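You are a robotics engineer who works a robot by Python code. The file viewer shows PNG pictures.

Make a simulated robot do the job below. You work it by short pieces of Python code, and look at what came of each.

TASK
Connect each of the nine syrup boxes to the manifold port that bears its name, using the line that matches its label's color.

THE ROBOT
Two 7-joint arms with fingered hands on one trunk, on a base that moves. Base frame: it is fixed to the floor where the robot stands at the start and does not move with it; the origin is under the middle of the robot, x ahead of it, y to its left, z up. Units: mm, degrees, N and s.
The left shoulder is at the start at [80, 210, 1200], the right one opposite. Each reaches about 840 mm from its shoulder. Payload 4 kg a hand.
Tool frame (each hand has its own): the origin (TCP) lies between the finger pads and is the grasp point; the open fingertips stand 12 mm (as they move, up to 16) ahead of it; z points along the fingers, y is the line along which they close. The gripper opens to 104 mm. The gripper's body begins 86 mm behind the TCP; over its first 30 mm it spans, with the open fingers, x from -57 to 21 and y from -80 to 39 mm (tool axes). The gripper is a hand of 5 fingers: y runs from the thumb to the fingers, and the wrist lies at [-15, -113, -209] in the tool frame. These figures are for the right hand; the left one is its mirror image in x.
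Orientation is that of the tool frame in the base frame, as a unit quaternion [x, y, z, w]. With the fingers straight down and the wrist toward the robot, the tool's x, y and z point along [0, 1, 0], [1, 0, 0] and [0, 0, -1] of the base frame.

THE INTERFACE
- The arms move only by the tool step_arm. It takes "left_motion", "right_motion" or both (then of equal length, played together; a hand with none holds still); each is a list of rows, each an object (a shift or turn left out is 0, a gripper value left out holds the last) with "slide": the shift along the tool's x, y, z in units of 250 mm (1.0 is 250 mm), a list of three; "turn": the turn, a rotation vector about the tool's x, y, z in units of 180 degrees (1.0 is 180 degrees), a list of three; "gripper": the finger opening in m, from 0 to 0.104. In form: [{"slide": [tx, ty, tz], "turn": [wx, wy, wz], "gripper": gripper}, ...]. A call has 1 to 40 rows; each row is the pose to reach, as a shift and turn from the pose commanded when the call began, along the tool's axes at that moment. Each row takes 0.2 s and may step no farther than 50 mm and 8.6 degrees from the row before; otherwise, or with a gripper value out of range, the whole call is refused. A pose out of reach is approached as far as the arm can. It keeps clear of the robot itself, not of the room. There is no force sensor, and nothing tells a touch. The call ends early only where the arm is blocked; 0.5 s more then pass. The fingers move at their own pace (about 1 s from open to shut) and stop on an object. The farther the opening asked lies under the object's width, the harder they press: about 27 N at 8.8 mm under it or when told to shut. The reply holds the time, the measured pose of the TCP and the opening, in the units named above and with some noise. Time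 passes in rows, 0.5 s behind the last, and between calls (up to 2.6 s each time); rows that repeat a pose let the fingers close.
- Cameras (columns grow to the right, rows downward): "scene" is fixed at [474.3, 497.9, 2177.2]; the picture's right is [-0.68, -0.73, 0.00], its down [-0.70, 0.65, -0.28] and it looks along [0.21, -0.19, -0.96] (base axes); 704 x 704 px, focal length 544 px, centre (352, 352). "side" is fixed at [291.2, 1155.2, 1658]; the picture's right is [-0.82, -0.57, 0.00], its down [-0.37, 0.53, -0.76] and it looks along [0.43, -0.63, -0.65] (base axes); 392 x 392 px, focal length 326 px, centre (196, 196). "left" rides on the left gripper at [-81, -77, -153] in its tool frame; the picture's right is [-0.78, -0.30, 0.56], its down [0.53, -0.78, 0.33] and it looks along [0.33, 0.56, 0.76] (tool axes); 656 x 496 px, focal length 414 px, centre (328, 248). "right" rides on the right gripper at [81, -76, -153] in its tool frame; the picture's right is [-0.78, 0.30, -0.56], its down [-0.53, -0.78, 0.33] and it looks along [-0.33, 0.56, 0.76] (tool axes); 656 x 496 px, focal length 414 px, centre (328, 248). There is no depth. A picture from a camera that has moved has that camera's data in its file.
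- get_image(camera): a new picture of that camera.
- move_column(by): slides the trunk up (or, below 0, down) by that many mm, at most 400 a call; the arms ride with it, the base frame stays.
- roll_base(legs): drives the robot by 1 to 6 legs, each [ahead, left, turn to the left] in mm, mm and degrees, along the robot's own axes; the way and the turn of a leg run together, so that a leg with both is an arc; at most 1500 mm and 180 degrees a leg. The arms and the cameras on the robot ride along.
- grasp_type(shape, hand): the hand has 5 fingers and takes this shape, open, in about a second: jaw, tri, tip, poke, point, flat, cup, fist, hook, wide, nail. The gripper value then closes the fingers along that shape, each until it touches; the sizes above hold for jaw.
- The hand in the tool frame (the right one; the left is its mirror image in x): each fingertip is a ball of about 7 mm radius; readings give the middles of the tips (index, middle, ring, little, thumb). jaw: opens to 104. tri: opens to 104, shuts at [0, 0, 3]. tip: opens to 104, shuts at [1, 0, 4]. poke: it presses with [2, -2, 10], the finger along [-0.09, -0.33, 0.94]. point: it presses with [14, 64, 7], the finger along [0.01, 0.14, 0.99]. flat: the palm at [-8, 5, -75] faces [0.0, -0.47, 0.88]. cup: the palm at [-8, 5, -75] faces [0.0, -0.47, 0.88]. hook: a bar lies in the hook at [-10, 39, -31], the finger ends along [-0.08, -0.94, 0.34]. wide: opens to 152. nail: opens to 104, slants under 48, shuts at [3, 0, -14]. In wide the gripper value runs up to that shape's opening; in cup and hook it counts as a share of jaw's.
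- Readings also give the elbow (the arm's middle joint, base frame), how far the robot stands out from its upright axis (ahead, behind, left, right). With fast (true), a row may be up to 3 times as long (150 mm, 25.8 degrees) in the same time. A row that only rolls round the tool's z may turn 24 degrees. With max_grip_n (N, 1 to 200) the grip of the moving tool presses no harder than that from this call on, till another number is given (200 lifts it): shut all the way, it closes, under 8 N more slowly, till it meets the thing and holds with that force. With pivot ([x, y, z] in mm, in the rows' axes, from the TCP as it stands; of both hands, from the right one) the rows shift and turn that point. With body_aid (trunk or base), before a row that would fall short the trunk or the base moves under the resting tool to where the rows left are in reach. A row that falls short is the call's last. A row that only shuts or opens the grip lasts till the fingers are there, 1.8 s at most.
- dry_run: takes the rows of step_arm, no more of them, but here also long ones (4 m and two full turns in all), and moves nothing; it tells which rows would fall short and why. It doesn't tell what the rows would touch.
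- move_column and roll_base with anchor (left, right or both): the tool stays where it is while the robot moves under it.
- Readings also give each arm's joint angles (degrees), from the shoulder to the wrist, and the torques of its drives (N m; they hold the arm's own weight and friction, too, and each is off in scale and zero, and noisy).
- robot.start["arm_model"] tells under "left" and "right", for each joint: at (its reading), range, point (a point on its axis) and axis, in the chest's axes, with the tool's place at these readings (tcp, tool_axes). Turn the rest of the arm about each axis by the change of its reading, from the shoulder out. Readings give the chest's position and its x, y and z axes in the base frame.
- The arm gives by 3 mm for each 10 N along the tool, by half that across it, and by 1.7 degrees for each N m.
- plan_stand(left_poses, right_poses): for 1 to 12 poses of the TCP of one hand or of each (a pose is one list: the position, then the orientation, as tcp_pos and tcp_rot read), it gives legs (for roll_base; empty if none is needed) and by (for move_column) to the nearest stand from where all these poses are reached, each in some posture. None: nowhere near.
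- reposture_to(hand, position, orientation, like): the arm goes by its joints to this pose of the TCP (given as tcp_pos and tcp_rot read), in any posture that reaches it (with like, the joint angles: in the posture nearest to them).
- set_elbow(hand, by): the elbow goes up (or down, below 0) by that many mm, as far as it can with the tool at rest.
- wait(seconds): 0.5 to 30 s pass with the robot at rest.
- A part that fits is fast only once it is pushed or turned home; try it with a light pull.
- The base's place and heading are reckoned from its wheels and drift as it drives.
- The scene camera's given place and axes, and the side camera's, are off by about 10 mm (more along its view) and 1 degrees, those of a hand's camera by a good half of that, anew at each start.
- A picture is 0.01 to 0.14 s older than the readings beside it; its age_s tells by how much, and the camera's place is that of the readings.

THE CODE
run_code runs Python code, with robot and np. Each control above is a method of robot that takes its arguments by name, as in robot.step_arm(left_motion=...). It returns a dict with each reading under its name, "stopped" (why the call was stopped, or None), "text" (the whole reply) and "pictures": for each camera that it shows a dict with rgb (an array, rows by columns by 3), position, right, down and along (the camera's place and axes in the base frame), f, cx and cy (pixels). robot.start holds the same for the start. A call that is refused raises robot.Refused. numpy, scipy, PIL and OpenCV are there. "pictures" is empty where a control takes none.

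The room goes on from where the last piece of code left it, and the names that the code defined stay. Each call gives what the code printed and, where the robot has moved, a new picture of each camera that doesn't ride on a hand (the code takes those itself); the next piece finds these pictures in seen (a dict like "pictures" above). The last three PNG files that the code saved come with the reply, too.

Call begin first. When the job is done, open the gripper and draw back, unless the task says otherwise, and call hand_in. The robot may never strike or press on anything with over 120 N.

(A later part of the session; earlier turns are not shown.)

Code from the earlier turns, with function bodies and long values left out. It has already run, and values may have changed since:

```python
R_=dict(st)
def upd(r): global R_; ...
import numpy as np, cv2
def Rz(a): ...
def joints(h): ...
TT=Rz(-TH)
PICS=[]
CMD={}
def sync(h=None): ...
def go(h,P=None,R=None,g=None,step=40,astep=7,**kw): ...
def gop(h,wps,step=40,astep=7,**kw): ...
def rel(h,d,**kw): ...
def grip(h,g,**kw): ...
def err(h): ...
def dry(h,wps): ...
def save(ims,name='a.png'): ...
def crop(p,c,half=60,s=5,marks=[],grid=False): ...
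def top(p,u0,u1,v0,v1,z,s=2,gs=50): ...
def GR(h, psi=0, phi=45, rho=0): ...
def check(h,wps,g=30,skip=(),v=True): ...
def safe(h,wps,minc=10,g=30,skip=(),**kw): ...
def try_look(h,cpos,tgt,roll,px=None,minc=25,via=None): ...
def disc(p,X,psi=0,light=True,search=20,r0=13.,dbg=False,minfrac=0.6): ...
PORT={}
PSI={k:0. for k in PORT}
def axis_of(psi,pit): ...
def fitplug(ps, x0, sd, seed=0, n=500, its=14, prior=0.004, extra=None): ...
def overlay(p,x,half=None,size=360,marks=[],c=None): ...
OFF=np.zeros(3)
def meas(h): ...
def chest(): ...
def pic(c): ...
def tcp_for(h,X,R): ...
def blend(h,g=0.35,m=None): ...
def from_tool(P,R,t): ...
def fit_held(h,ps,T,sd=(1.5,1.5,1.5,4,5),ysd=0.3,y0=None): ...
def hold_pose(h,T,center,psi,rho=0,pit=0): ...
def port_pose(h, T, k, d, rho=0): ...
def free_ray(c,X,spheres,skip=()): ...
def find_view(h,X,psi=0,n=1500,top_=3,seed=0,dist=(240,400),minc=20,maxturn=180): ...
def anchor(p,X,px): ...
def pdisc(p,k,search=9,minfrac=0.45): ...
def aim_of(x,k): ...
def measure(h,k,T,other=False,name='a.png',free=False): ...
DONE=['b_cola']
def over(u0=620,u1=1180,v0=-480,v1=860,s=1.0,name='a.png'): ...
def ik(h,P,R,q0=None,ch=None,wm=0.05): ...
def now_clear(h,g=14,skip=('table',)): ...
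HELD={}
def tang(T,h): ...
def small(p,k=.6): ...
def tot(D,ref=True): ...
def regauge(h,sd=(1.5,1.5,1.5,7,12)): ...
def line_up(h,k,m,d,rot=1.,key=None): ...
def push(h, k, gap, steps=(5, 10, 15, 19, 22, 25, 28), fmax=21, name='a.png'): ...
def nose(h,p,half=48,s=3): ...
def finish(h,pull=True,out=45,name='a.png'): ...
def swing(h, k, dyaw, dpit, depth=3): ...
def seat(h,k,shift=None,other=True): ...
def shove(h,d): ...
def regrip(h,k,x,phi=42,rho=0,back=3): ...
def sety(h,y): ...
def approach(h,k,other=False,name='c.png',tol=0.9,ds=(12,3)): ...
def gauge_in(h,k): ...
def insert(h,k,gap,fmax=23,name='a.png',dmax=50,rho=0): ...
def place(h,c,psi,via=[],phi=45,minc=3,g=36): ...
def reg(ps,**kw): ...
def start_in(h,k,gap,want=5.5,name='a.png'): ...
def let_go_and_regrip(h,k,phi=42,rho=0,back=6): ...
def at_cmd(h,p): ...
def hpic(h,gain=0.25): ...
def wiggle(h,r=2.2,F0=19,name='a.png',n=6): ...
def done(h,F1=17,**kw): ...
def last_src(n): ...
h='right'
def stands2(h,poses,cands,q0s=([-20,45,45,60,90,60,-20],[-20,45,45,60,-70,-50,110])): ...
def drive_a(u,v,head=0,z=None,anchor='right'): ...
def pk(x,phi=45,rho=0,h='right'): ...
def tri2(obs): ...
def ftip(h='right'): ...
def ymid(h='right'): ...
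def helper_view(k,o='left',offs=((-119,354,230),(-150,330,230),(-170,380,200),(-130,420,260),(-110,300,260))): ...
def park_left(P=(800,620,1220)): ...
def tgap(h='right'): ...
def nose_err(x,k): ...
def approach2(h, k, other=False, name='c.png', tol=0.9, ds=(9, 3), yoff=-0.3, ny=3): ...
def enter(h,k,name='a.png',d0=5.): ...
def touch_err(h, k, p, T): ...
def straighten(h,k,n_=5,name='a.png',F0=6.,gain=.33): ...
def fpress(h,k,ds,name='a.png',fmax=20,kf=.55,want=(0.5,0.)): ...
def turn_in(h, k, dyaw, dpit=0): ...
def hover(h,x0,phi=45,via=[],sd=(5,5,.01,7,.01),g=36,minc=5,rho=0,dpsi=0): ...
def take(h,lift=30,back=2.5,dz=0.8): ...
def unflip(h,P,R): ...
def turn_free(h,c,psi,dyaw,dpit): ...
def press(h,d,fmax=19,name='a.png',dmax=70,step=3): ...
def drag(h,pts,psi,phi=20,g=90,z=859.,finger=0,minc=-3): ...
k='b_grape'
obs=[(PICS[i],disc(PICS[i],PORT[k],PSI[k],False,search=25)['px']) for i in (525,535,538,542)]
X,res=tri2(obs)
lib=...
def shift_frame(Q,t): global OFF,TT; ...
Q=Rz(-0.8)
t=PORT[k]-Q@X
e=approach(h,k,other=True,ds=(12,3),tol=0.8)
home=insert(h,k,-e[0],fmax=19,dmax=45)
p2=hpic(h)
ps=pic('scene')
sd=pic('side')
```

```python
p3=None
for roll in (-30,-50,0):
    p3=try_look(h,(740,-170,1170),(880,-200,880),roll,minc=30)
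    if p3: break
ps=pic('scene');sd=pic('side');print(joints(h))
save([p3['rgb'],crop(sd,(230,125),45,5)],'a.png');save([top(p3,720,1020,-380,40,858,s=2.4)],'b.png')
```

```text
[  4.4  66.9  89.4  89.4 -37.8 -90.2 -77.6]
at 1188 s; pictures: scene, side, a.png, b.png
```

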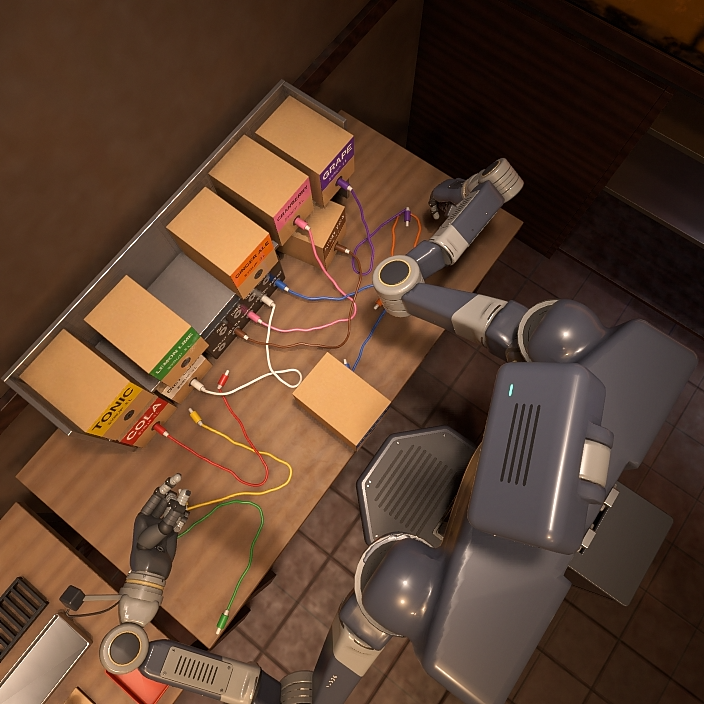

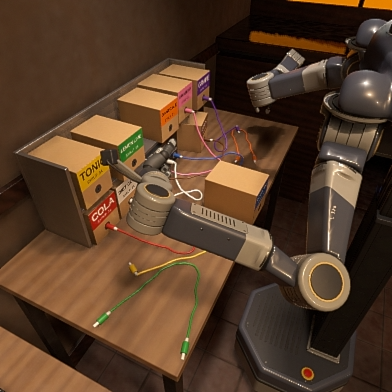

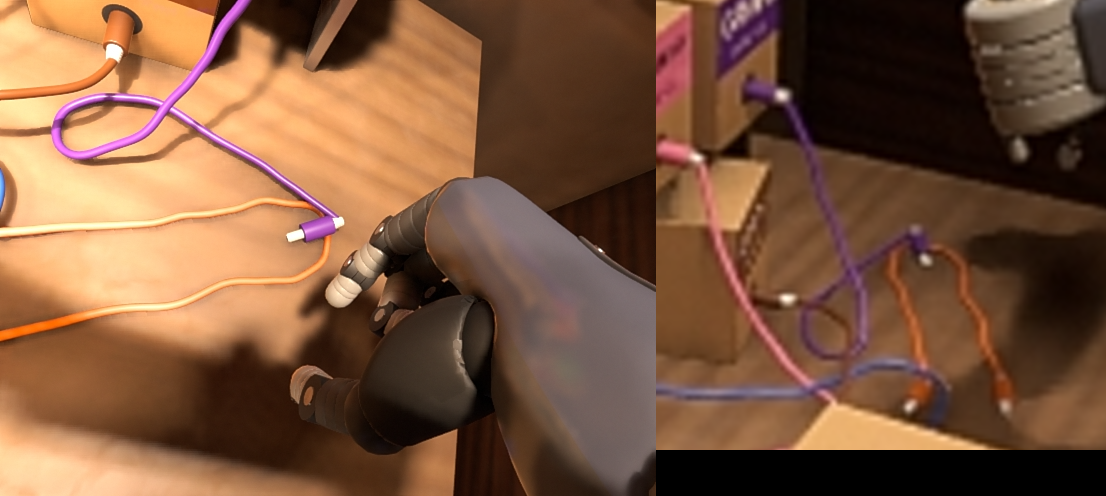

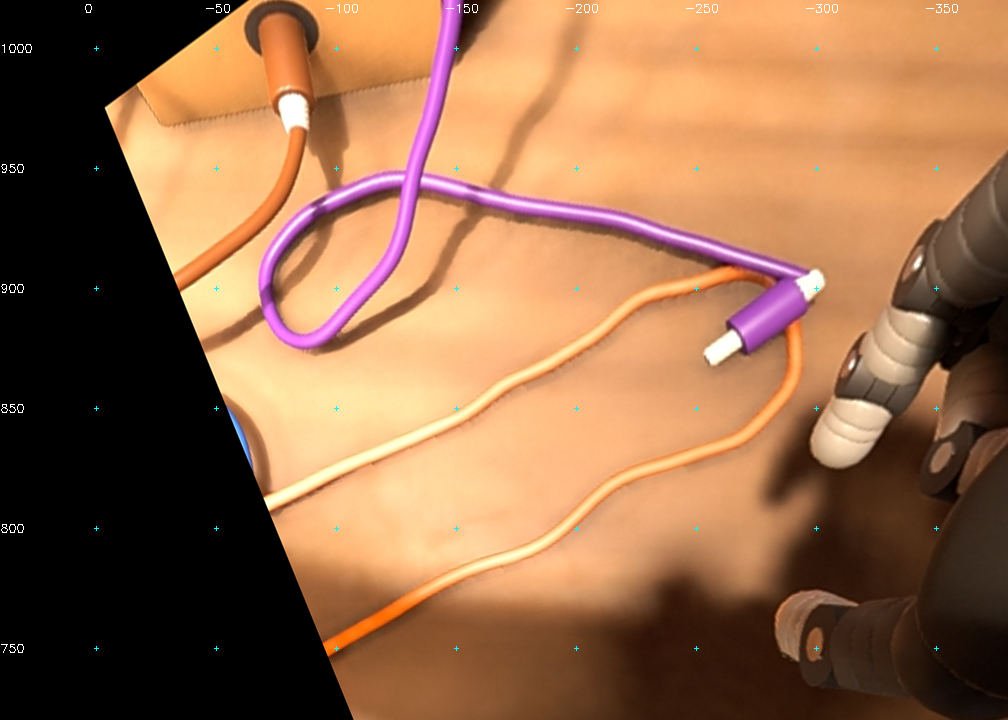

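```python
save([top(ps,660,900,-200,60,858,s=3)],'b.png')
R=GR(h,110,45);P=tcp_for(h,(735,-68,858),R)
check(h,[(P+[0,-60,130],R),(P+[0,-22,42],R),(P,R)])
safe(h,[(P+[0,-60,130],R),(P+[8,-25,60],R)],minc=15);blend(h,.6)
p=hpic(h);x,s=fitplug([p],(735,-68,858,110,0),(9,9,.01,10,.01));print(x,s,joints(h));save([overlay(p,x,size=300),small(p)],'a.png')
```

```text
check right clear (-6.8, 'table', 1, array([736. , -70.7, 859.4])) margin 7 ikerr 0.0 qend [  17.5   60.7  123.    59.   -54.2 -100.5 -100.7]
check right clear (53.2, 'table', 1, array([744. , -95.7, 919.4])) margin 7 ikerr 0.0 qend [  20.8   72.3  126.3   64.7  -66.5 -102.3 -101.6]
[738.1 -73.6 858.  111.7   0. ] 0.3421473841568205 [  19.8   70.3  122.9   64.4  -62.6 -104.4 -100.5]
at 1191 s; pictures: scene, side, b.png, a.png
```

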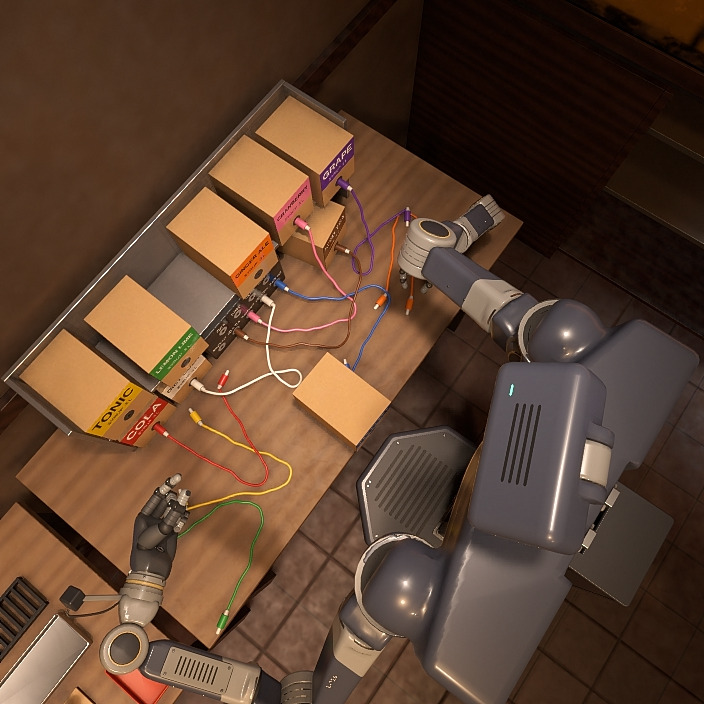

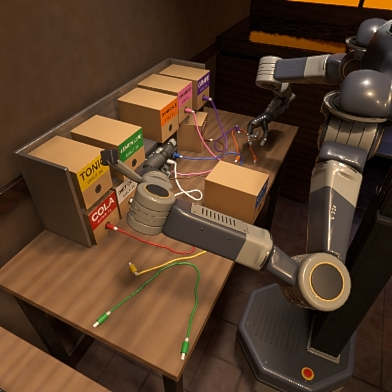

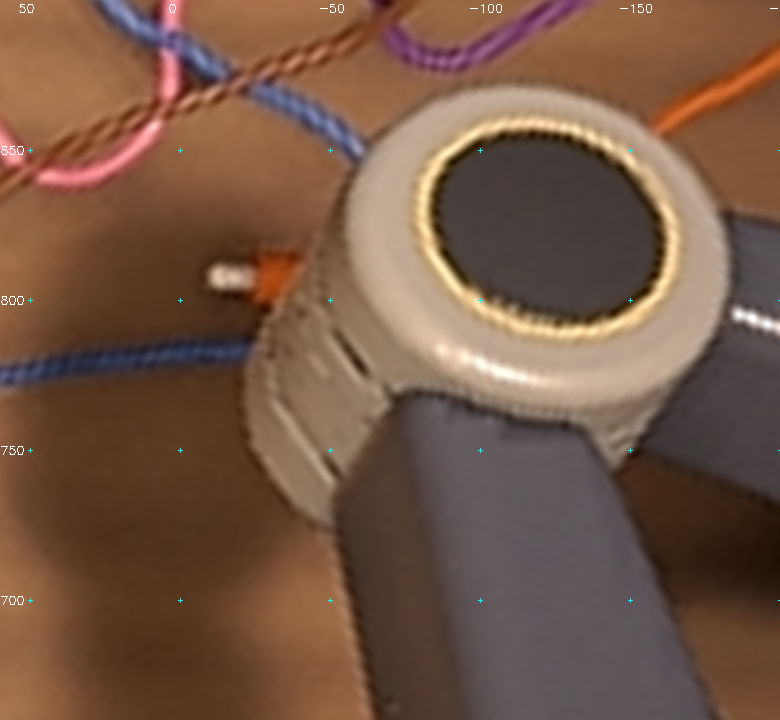

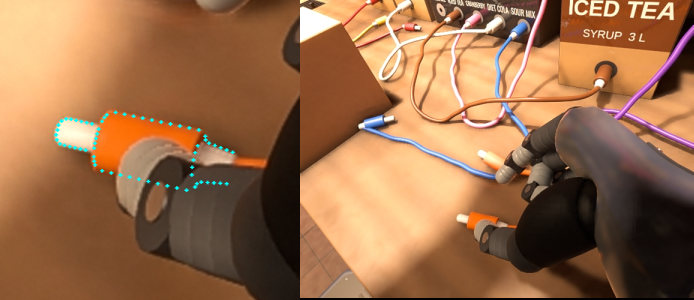

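```python
ok=hover(h,x,45,g=34,dpsi=-4,minc=8);print(ok,joints(h))
if ok: take(h,lift=25,back=3,dz=0.3);print(now_clear(h))
```

```text
check right clear (35.2, 'table', 1, array([747.1, -96.7, 901.4])) margin 12 ikerr 0.0 qend [  20.4   67.2  123.    62.   -59.1 -102.6  -99.2]
check right clear (13.2, 'table', 1, array([741.1, -82.7, 879.4])) margin 14 ikerr 0.0 qend [  19.    64.2  124.1   61.6  -56.6 -101.  -100.4]
hover [738.  -74.4 858.  111.6  -0. ] 0.39 [739.  -72.8 858.  111.1  -0. ] 0.47 clear (188.5, 'tea', 6)
True [  20.2   65.6  126.3   61.9  -59.9  -99.9 -101.8]
down [ 1.2 -1.2  1.8] [-0.2 -0.2 -5. ]
shut gap 29.7 (array([ 0.5, 12.2,  4.3]), array([  1.5, -17.5,   2.9]), 14.7)
   up, gap 24.3
y raw -2.2 tips -2.1 gap 25.4 (array([ 1.4, 10.6,  4.9]), array([  0.3, -14.8,   3.2]), 5.2)
held T [ 1.9 -2.4  6.8] (39.8, -8.6) score 0.41
(187.1, 'tea', 6)
at 1197 s; pictures: scene, side, a.png
```

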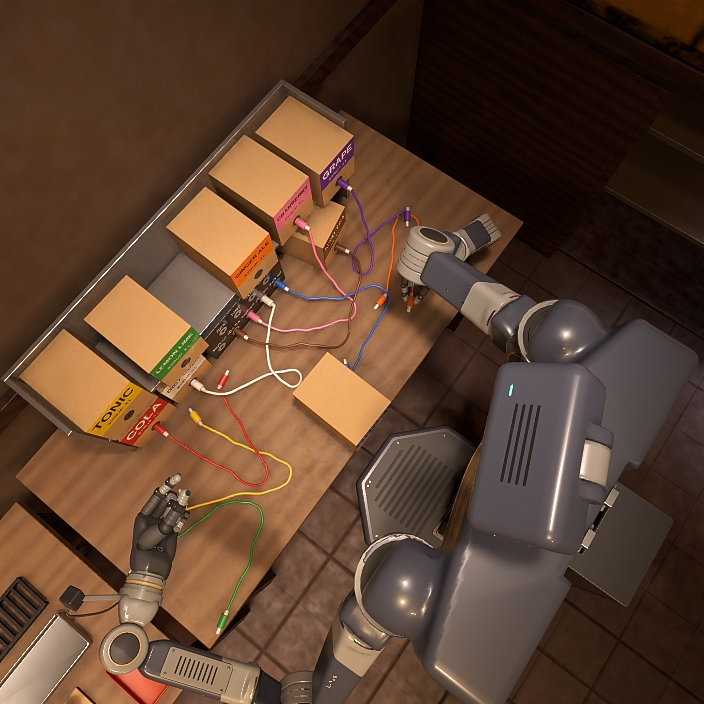

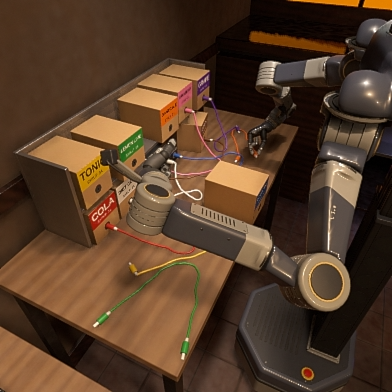

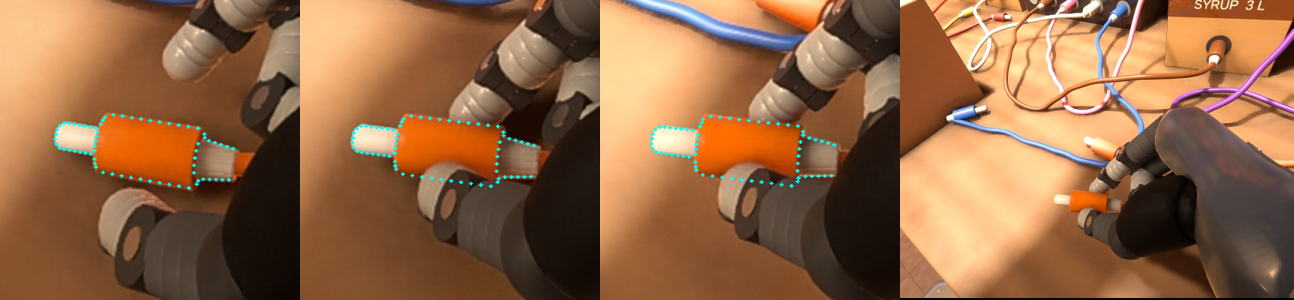

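```python
lib='''
def perp(h):
    T=HELD[h]['T'];ft=R_[h+'_fingertips'];c=(np.array(ft[0])+np.array(ft[4]))/2;a=T[1]/np.linalg.norm(T[1]);d=T[0]-c;m=1 if h=='right' else -1
    nn=np.array([-m*a[2],0,m*a[0]]);return float(d@nn/np.linalg.norm(nn))
def retake(h,x,lift,phi=45,dz=-0.4,back=3,g=34,dpsi=0,rho=0):
    rel(h,[0,0,-(lift-1.5)],step=8);grip(h,g);go(h,CMD[h][0]+[0,0,30]-axis_of(x[3],0)*12,step=12);blend(h,.5)
    ok=hover(h,x,phi,g=g,dpsi=dpsi,minc=5,rho=rho)
    if not ok: raise RuntimeError('plug not found')
    take(h,lift=lift,back=back,dz=dz);print('perp %.1f'%perp(h),'w',R_[h+'_gripper_width'])
'''
exec(lib);open('/workdir/runs/start0/lib.py','a').write(lib)
print(perp(h));retake(h,HELD[h]['x'],25,phi=43,dz=-0.3,back=2)
```

```text
1.4339926897393762
check right clear (35.4, 'table', 1, array([747.6, -96.4, 901.5])) margin 13 ikerr 0.0 qend [  19.2   67.9  122.    61.6  -60.5 -102.4 -101. ]
check right clear (13.4, 'table', 1, array([750.2, -77.4, 879.5])) margin 14 ikerr 0.0 qend [  16.9   64.4  121.6   58.2  -58.4 -100.9 -101. ]
hover [746.8 -69.3 858.  114.8  -0. ] 0.5 [746.8 -70.9 858.  114.6  -0. ] 0.49 clear (174.6, 'tea', 6)
down [ 0.4 -1.3  0.9] [-0.6 -1.  -1.6]
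shut gap 27.5 (array([ 1.1, 13.3,  2.5]), array([  0.4, -14.2,   2. ]), 21.1)
   up, gap 25.3
y raw -0.3 tips 0.2 gap 26.0 (array([ 1.2, 13.2,  3.4]), array([ -0.1, -12.8,   2.3]), 15.3)
held T [ 1.6 -0.2  6.1] (41.1, -1.7) score 0.41
perp 1.8 w 15.3
at 1206 s; pictures: scene, side, a.png
```

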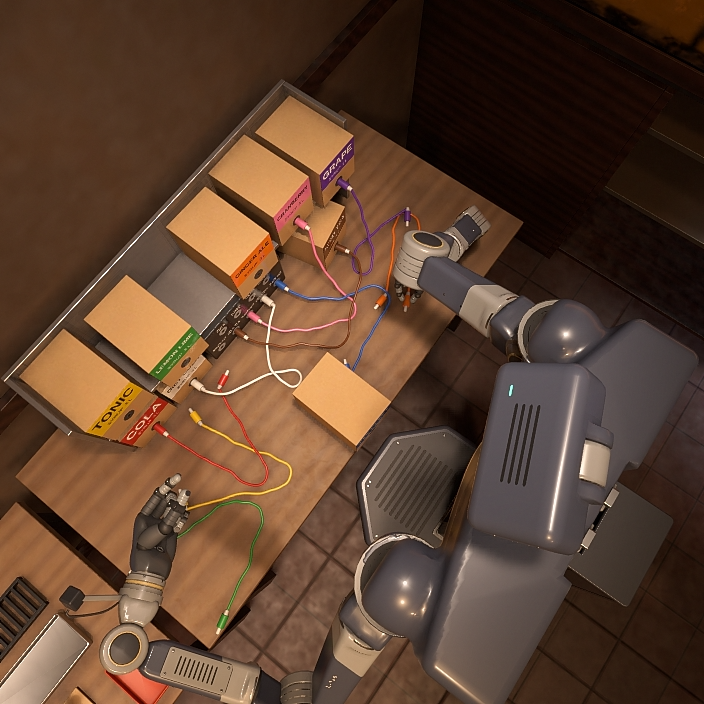

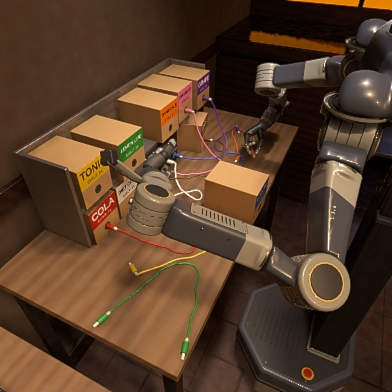

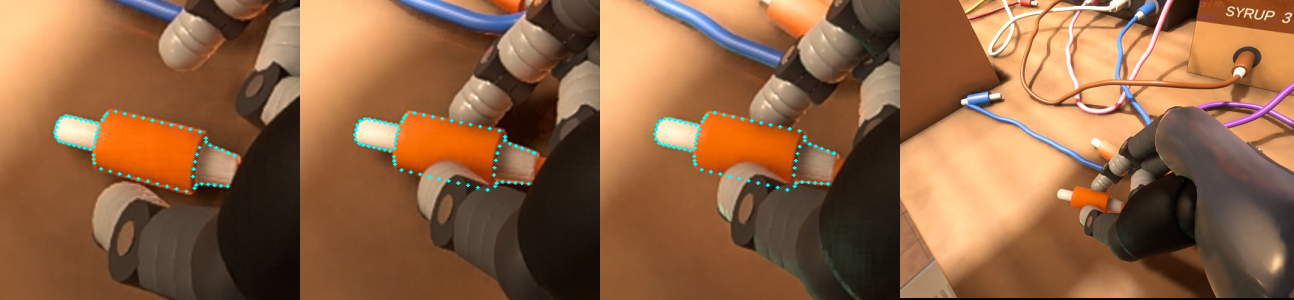

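```python
W=[(np.array([755,-100,960.]),GR(h,100,50)),(np.array([775,-160,1120.]),GR(h,70,65)),(np.array([790,-200,1300.]),GR(h,45,80)),(np.array([790,-190,1440.]),GR(h,35,88))]
safe(h,W,g=14,step=28,astep=6,minc=15);blend(h,.5)
sd=pic('side');ps=pic('scene');im,p=regauge(h);print(tgap(),joints(h),perp(h))
save([im,crop(sd,(240,125),45,6)],'a.png');save([top(ps,620,1100,-480,200,858,s=1.4)],'b.png')
```

```text
check right clear (56.7, 'table', 1, array([751.7, -87.3, 922.9])) margin 0 ikerr 0.0 qend [   3.6  119.6   83.3  114.1  -34.4 -114.8   -8.8]
gauge T [ 1.7 -0.3  5.7] (29.7, -2.6) score 0.4 w 16.3 x [ 789.1 -176.5 1280.6   55.9   47.2]
26.0 [  28.3  109.2  125.2   99.8  -57.9 -114.6  -63.1] 1.932858767154513
at 1210 s; pictures: scene, side, a.png, b.png
```

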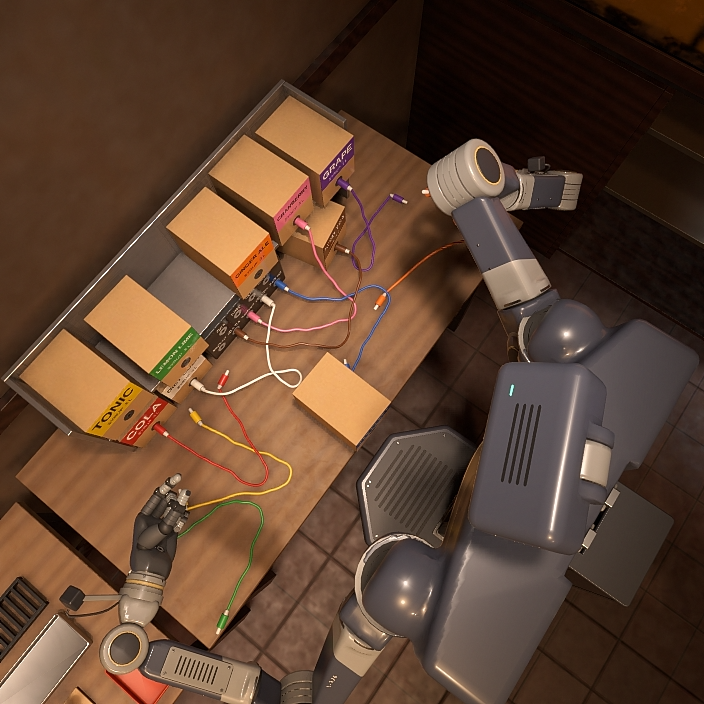

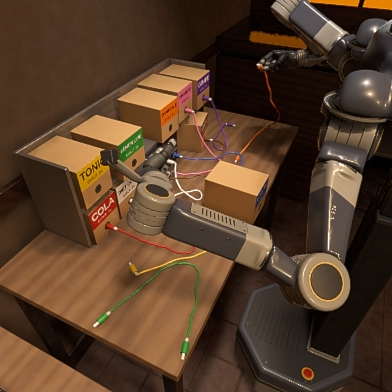

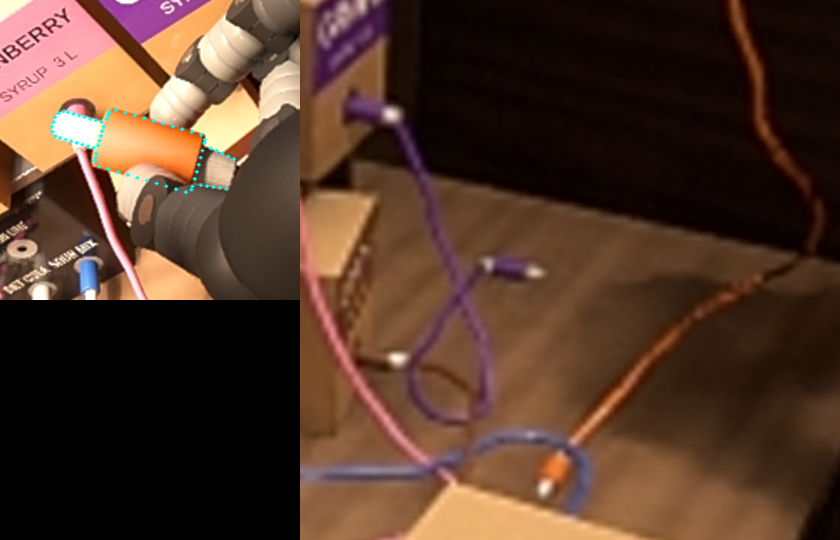

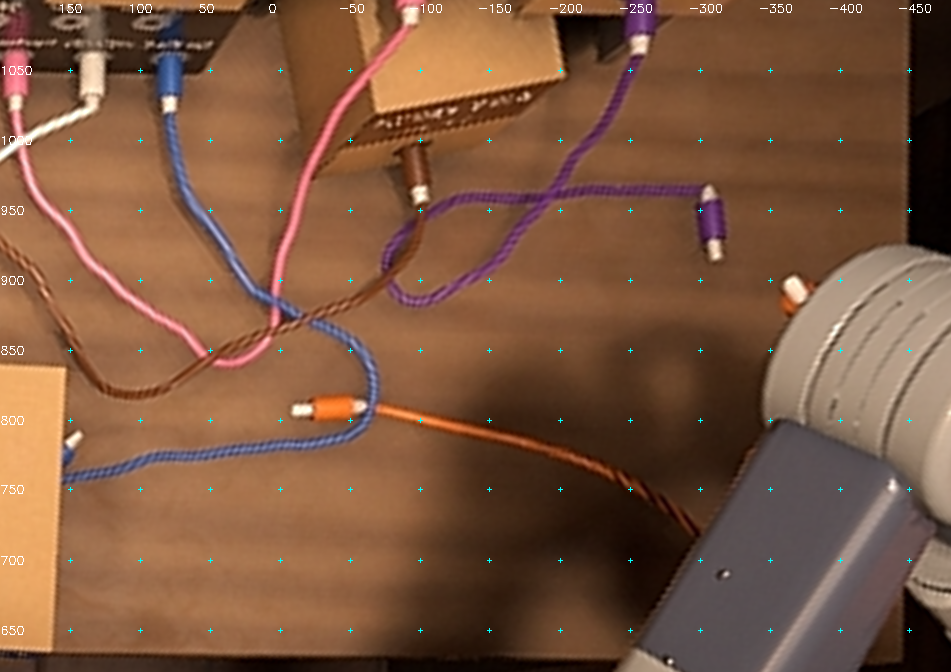

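```python
print(err(h),CMD[h][0],meas(h)[0]);print(R_.get('text','')[:0])
sync(h);upd(robot.set_elbow(hand=h,by=-200));sync(h);print(joints(h),CMD[h][0])
W=[(np.array([800,-230,1380.]),GR(h,20,92)),(np.array([800,-230,1470.]),GR(h,15,98))]
safe(h,W,g=14,step=22,astep=7,minc=15);print(err(h)[0]);blend(h,.5)
sd=pic('side');ps=pic('scene');im,p=regauge(h);print(tgap(),joints(h),perp(h))
save([im,crop(sd,(240,125),45,6)],'a.png');save([top(ps,620,1100,-480,200,858,s=1.4)],'b.png')
```

```text
(array([ -2. ,   3.3, -74.5]), array([-3.9,  3.4,  7.2])) [ 785.5 -181.3 1280.2] [ 783.5 -178.  1205.7]

[  28.3  109.1  125.2   99.7  -57.9 -114.6  -63.2] [ 783.5 -178.1 1205.3]
check right clear (235.9, 'grape', 1, array([ 786.8, -188.5, 1240.3])) margin 4 ikerr 0.0 qend [ -5.4 104.9  73.3 120.6 -14.4 -95.   11.7]
[ -16.5   51.9 -264.7]
gauge T [ 1.9 -0.2  5.9] (26.9, -2.7) score 0.4 w 16.3 x [ 792.9 -189.6 1290.4   52.3   53. ]
26.0 [  28.3  109.1  125.2   99.7  -57.9 -114.6  -63.2] 2.146838786101969
at 1214 s; pictures: scene, side, a.png, b.png
```

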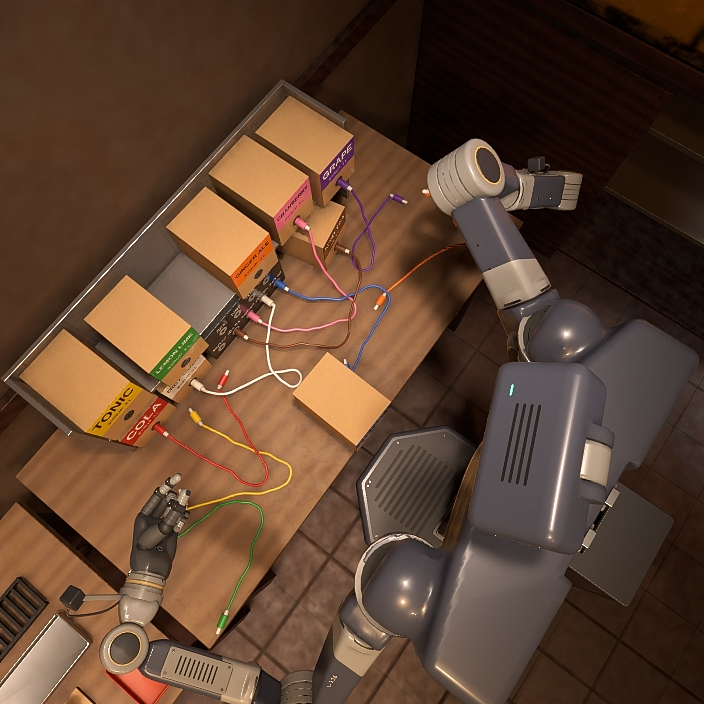

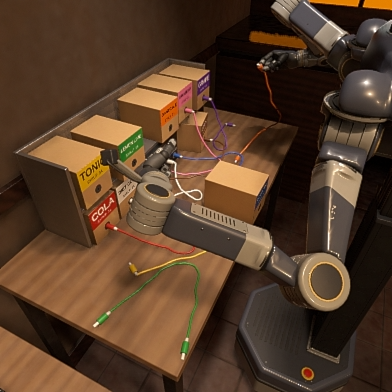

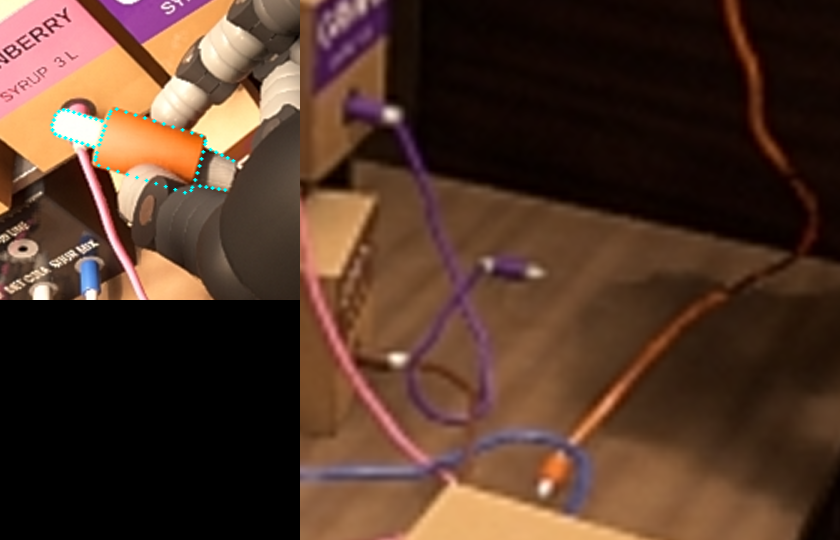

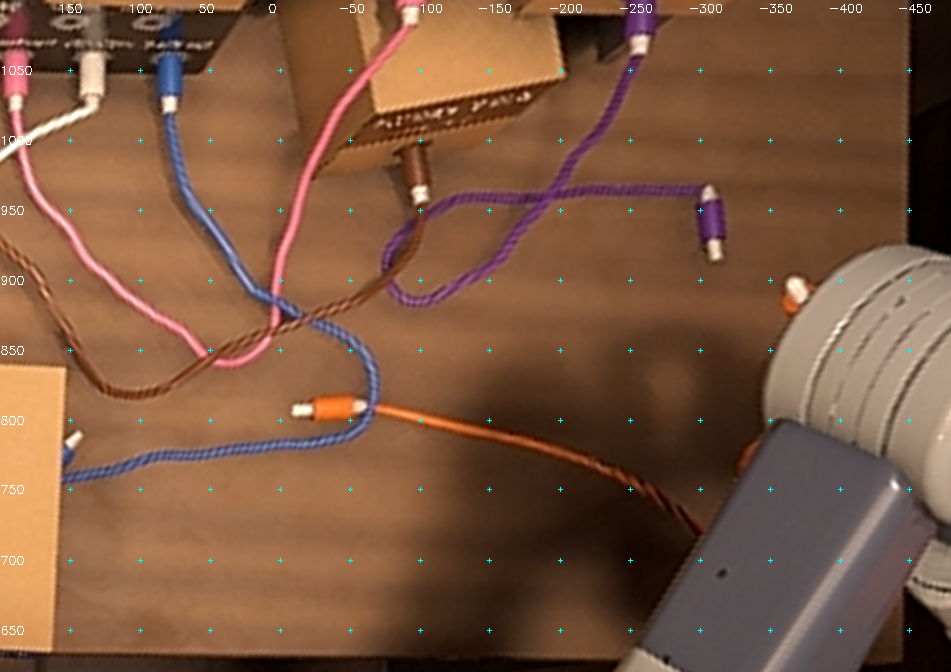

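```python
lib='''
def safe(h,wps,minc=10,g=30,skip=(),**kw):
    c,m,e=check(h,wps,g,skip)
    if c<minc or e>3: raise RuntimeError('path not clear')
    r=gop(h,wps,**kw)
    if r['stopped']: sync(h);raise RuntimeError('stopped '+str(r['stopped']))
    if np.linalg.norm(meas(h)[0]-np.array(wps[-1][0]))>12: print(r['text'][:300]);sync(h);raise RuntimeError('fell short')
    return r
'''
exec(lib);open('/workdir/runs/start0/lib.py','a').write(lib)
sync(h);P0,R0=CMD[h];print(P0,np.degrees(np.arctan2(R0[1,2],R0[0,2])),np.degrees(np.arccos(-R0[2,2])))
for W in ([(P0+[0,0,-20],GR(h,30,62))],[(P0+[10,0,-10],GR(h,25,72)),(np.array([800,-230,1380.]),GR(h,15,88)),(np.array([800,-230,1470.]),GR(h,12,95))]):
    check(h,W,g=14);print(str(dry(h,W))[:300])
```

```text
[ 783.5 -178.1 1205.3] 57.73662928247711 71.89088019226352
check right clear (226.4, 'grape', 0, array([ 783.5, -178.1, 1185.3])) margin 7 ikerr 0.0 qend [  6.7 107.8 117.  123.9 -32.9 -97.8 -56.9]
every row is in reach
right fingertips at the last pose, as now bent (base frame): [[832.0, -32.0, 1186.0], [778.0, -60.0, 1207.0], [767.0, -67.0, 1194.0], [758.0, -72.0, 1186.0], [814.0, -13.0, 1185.0]]
check right clear (221.2, 'grape', 1, array([ 793.5, -178.1, 1195.3])) margin 7 ikerr 0.0 qend [ -7.2 103.2  69.  121.4 -18.1 -92.3  13.5]
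every row is in reach
right fingertips at the last pose, as now bent (base frame): [[854.0, -84.0, 1472.0], [792.0, -94.0, 1458.0], [788.0, -94.0, 1440.0], [783.0, -94.0, 1428.0], [843.0, -60.0, 1471.0]]
at 1214 s; pictures: scene, side
```

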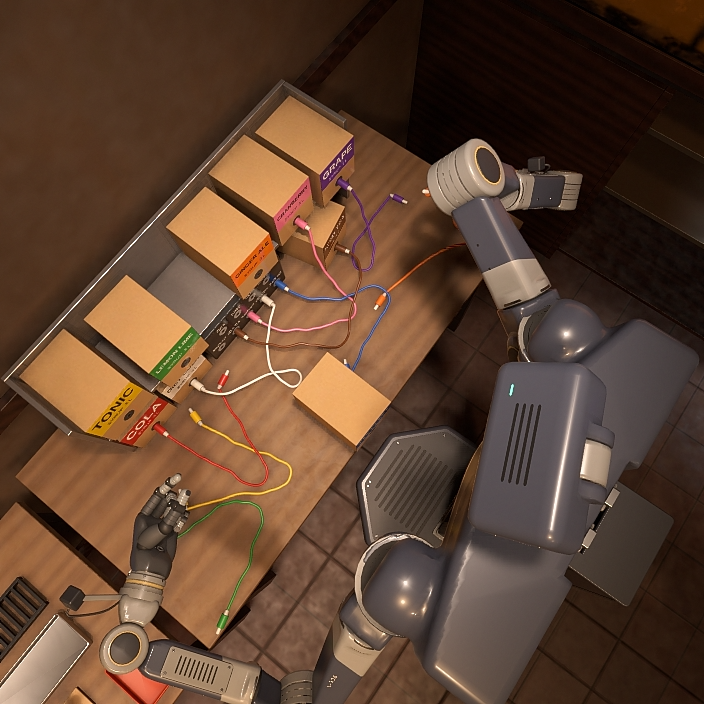

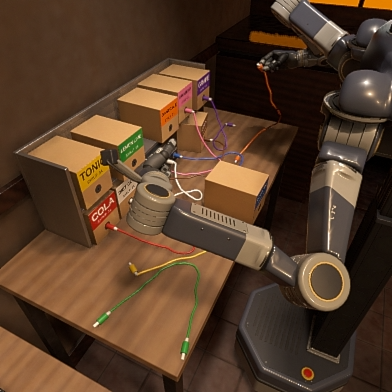

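```python
safe(h,W,g=14,step=25,astep=7,minc=15);blend(h,.5)
sd=pic('side');ps=pic('scene');im,p=regauge(h);print(tgap(),joints(h),perp(h))
save([im,crop(sd,(240,125),45,6)],'a.png');save([top(ps,620,1100,-480,200,858,s=1.4)],'b.png')
```

```text
check right clear (221.2, 'grape', 1, array([ 793.5, -178.1, 1195.3])) margin 7 ikerr 0.0 qend [ -7.2 103.2  69.  121.4 -18.1 -92.3  13.5]
gauge T [ 1.8 -0.3  5.3] (24.1, -4.4) score 0.34 w 15.8 x [ 803.2 -228.5 1471.9   25.2   70.6]
24.6 [ -8.9 110.3  72.5 122.  -22.1 -91.1   6.6] 2.722661136854831
at 1218 s; pictures: scene, side, a.png, b.png
```

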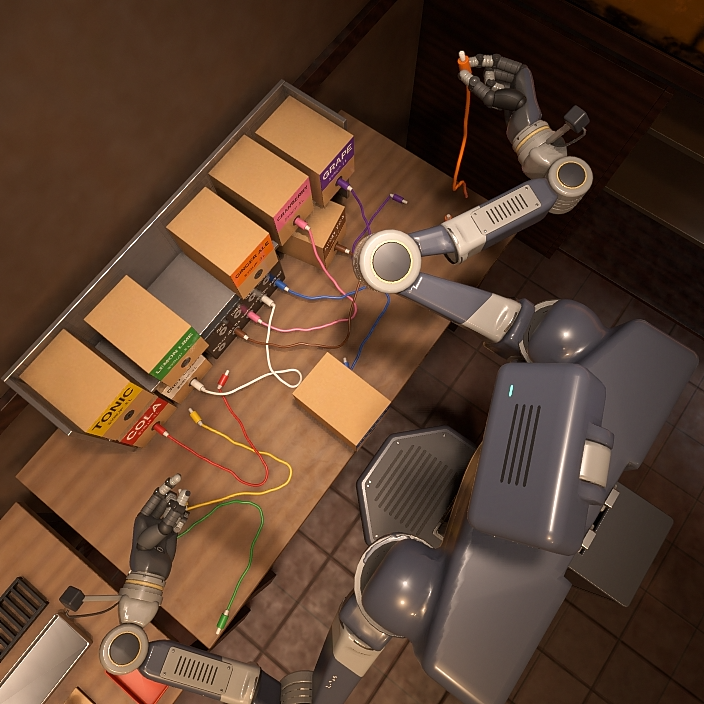

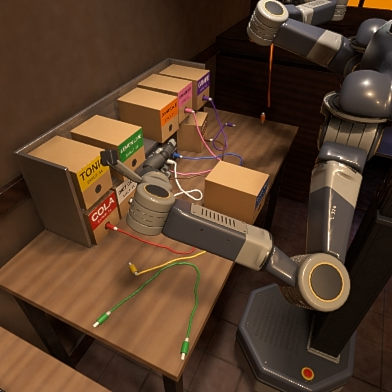

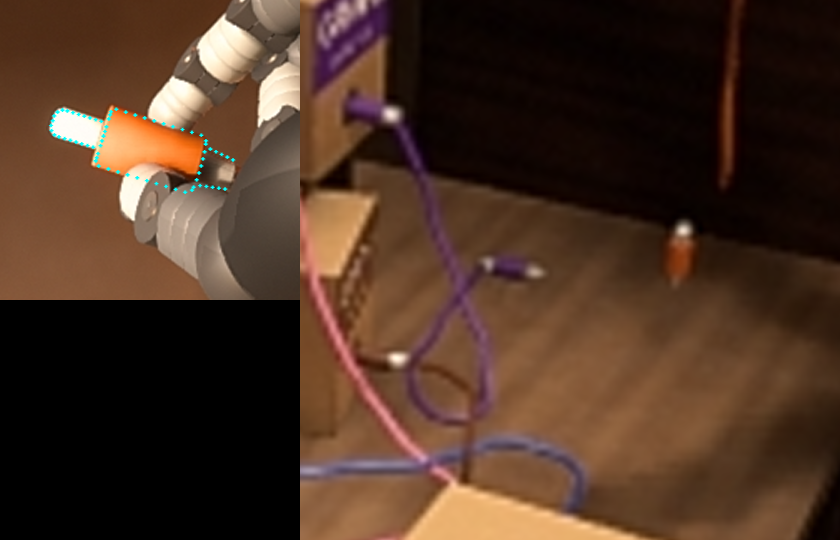

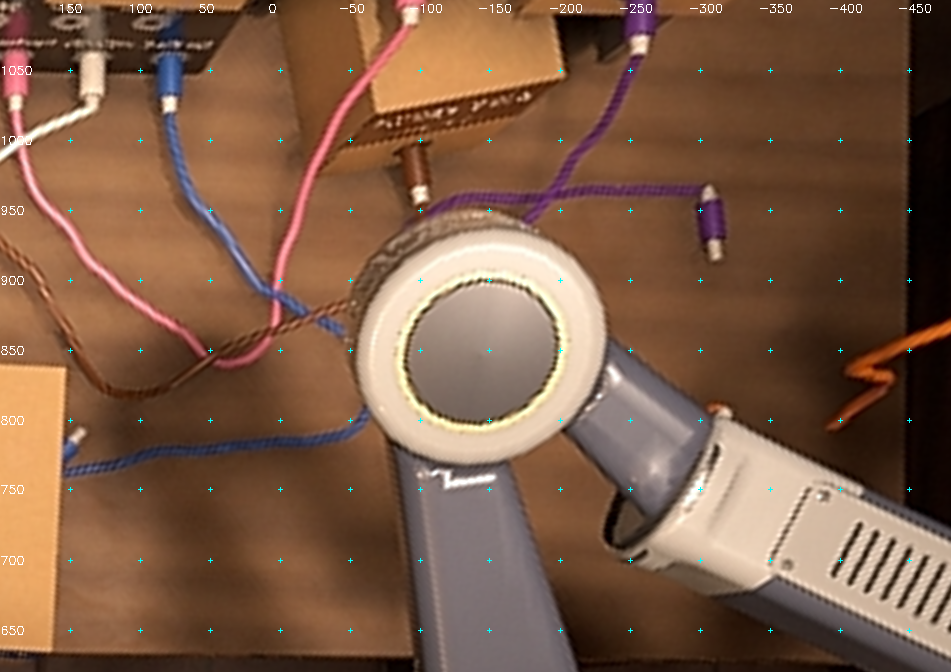

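```python
ims=[]
for i in range(2):
    upd(robot.wait(seconds=.7));sd=pic('side');ims.append(crop(sd,(258,120),28,6))
W=[(np.array([790,-190,1455.]),GR(h,18,95)),(np.array([790,-170,1380.]),GR(h,22,92)),(np.array([815,-60,1230.]),GR(h,30,80))]
safe(h,W,g=14,step=20,astep=6,minc=15);blend(h,.5)
sd=pic('side');ps=pic('scene');im,p=regauge(h);print(tgap(),joints(h),perp(h))
save(ims+[crop(sd,(245,130),42,4)],'a.png');save([top(ps,620,1100,-480,200,858,s=1.4)],'b.png')
```

```text
check right clear (197.2, 'sour', 21, array([ 815.,  -60., 1230.])) margin 7 ikerr 0.0 qend [-37.1  71.5 110.2 136.4  19.1 -94.6  -6.5]
gauge T [ 2.  -0.5  4.2] (19.8, -4.4) score 0.25 w 15.9 x [ 818.   -57.6 1232.8   39.    59.8]
26.3 [ -29.1   88.   117.1  136.6   10.3 -100.1  -24.8] 1.1127915350607165
at 1228 s; pictures: scene, side, a.png, b.png
```

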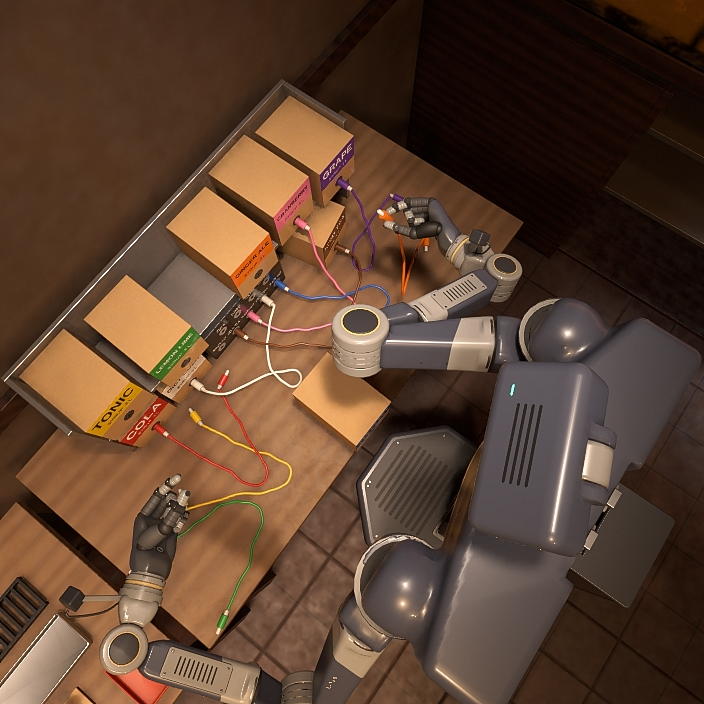

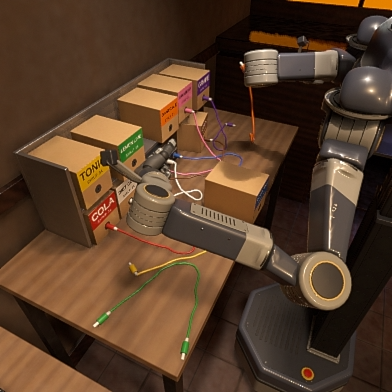

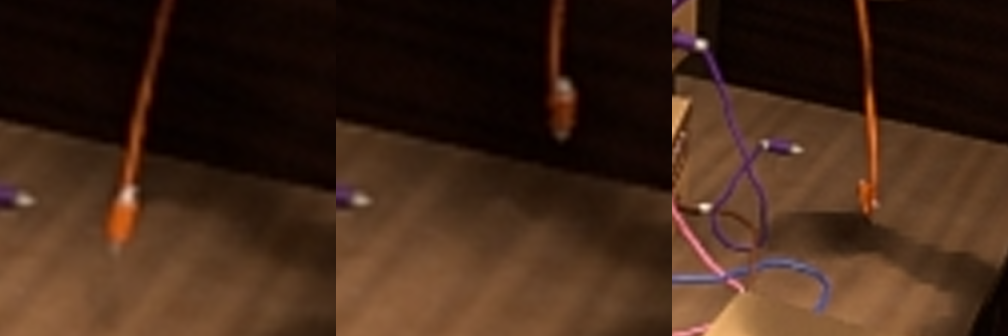

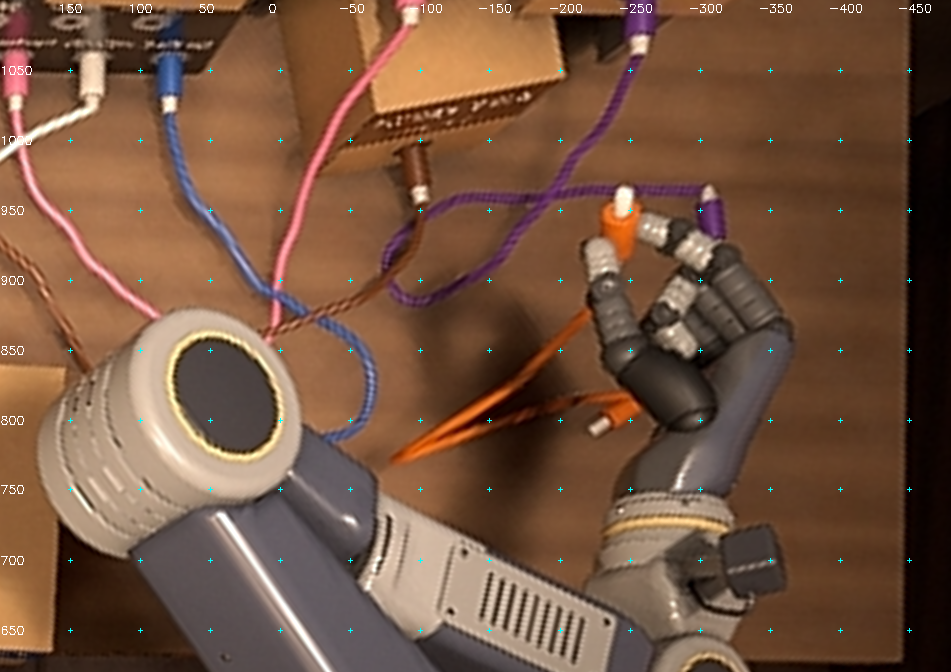

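```python
k='m_ginger';n=axis_of(PSI[k],0)
safe(h,[(np.array([850,10,1160.]),GR(h,35,70))],g=14,step=20,astep=6,minc=15);blend(h,.5)
drive_a(368,470,0);print(tgap())
W=[(np.array([885,130,1070.]),GR(h,38,60)),(np.array([935,240,1000.]),GR(h,30,50,5))]
safe(h,W,g=14,step=20,astep=5,minc=12);blend(h,.6)
im,p=regauge(h);ps=pic('scene');print(tgap(),joints(h));print(reg([p],search=22))
save([im,small(p,.7)],'a.png');save([top(ps,620,1160,-350,480,858,s=1.3)],'b.png')
```

```text
check right clear (177.3, 'ginger', 0, array([ 850.,   10., 1160.])) margin 12 ikerr 0.0 qend [-52.4  78.2 121.1 129.8  16.6 -77.  -24.3]
None
chest [ 368.   466.6 1333.1] 0.7 hand [ 853.6    6.8 1157.8] [   4.7   74.5  103.3  102.3   -0.4 -102.8  -25.8]
25.1
check right clear (42.9, 'sour', 14, array([ 935.,  240., 1000.])) margin 16 ikerr 0.0 qend [-56.3  60.9 112.7 100.7  -2.1 -42.7  -4.5]
gauge T [ 3.7 -0.4  3.7] (18.1, -3.7) score 0.38 w 15.4 x [ 940.2  242.9 1001.3   31.5   32. ]
25.1 [-44.7  80.2 127.  101.3   3.2 -43.7 -37. ]
register [ 4.9 -0.4  0.   0.9] n 6 res med 0.4 max 0.9 []
[ 4.9 -0.4  0.   0.9]
at 1239 s; pictures: scene, side, a.png, b.png
```

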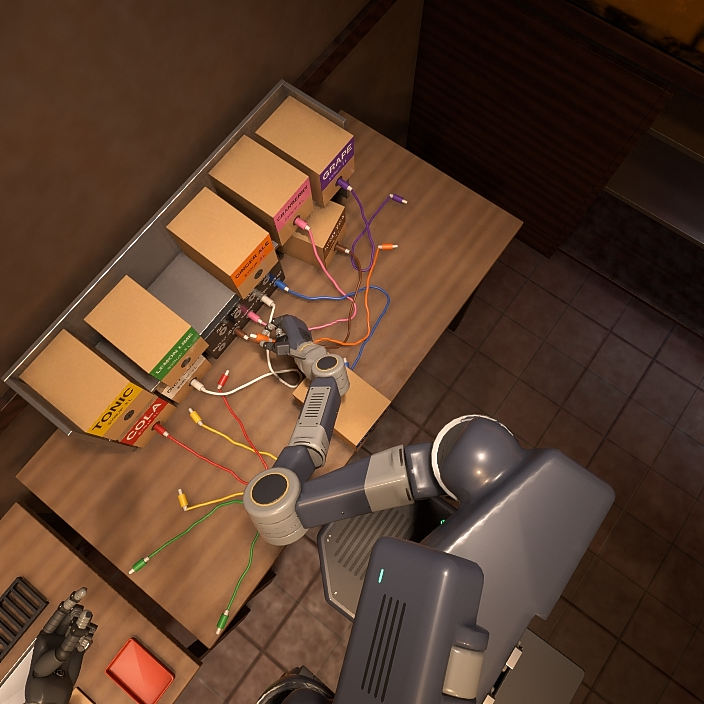

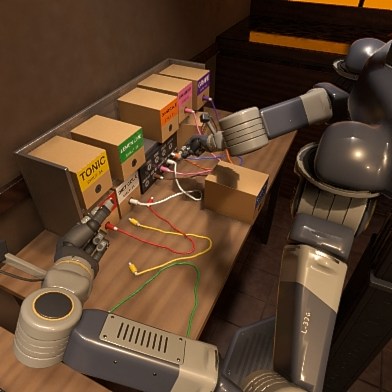

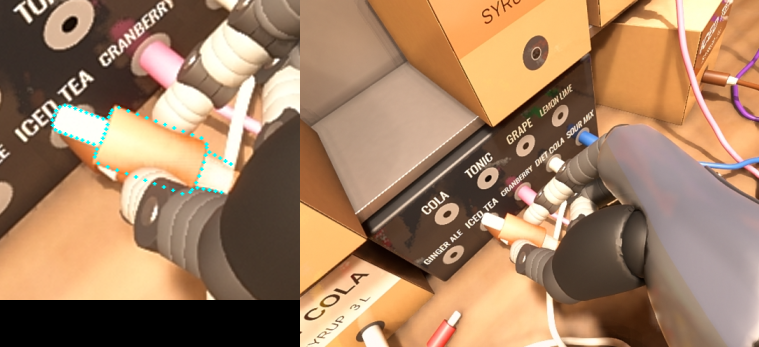

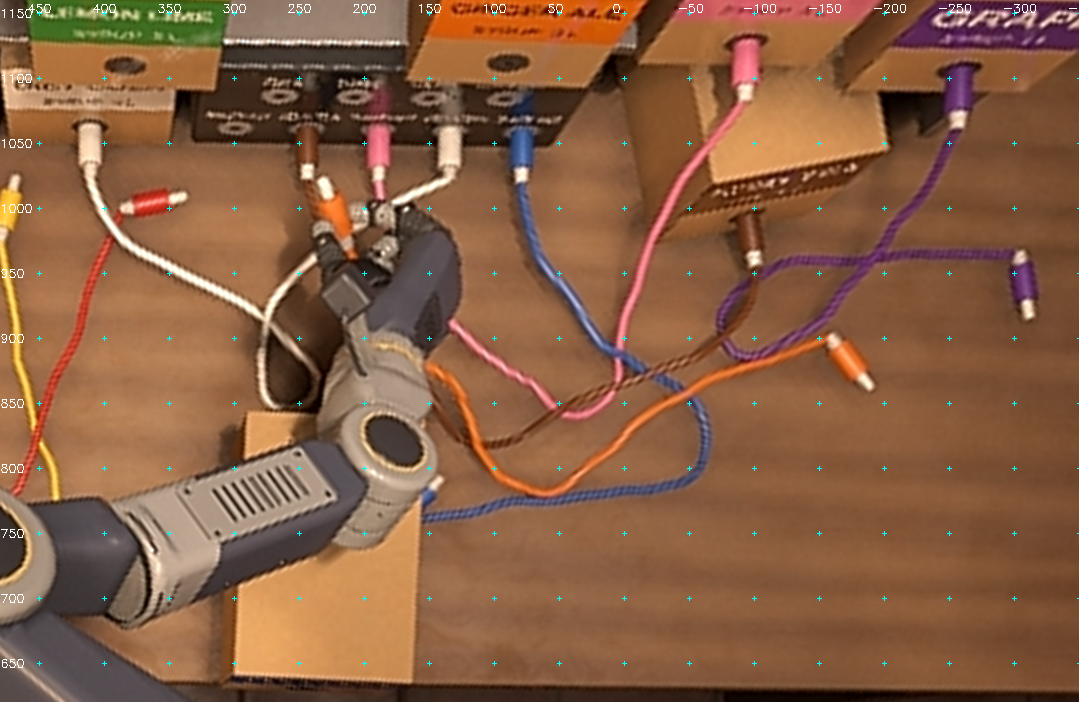

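```python
upd(robot.set_elbow(hand=h,by=-130));sync(h);print(joints(h))
R=GR(h,0,44,8);P=np.array([990,297,879.])
safe(h,[(np.array([972,288,935.]),GR(h,14,46,8)),(P,R)],g=14,step=12,astep=4,minc=8);blend(h,.6)
im,p=regauge(h);print(tgap(),joints(h),now_clear(h))
oth=helper_view(k);sety(h,ymid()-.3);m=measure(h,k,HELD[h]['T'],other=oth,name='c.png');save([small(p,.8)],'a.png')
```

```text
[-59.2  54.1 108.3 101.1  -3.5 -43.7   5.7]
check right clear (11.0, 'table', 1, array([990., 297., 879.])) margin 13 ikerr 0.0 qend [-44.2  71.7 133.9  57.7 -13.9  20.    0.6]
gauge T [ 6.  -0.3  4.3] (30.7, -2.0) score 0.07 w 0.2 x [997.6 299.8 879.6   0.4  13.3]
-21.1 [-43.   73.5 138.1  58.1 -25.1  21.    7.9] (37.1, 'sour', 15)
check left clear (99.7, 'wallL', 18, array([ 901.8,  495.3, 1017. ])) margin 22 ikerr 0.0 qend [ 47.5  36.4 -72.6  78.1  84.1 -54.4  88.3]
own: shift [-1.3 -1.5 -0.4] tip-port [-26.5  -0.3   5.6] yaw 0.6 pitch 22.3 score 0.06 T [ 6.5 -2.3  5. ] frac 1.00
two: shift [-0.5  0.8 -1.5] tip-port [-27.5  -1.3  10. ] yaw 0.7 pitch 21.8 score 0.08 T [ 9.  -2.   0.8]
at 1251 s; pictures: scene, side, c.png, a.png
```

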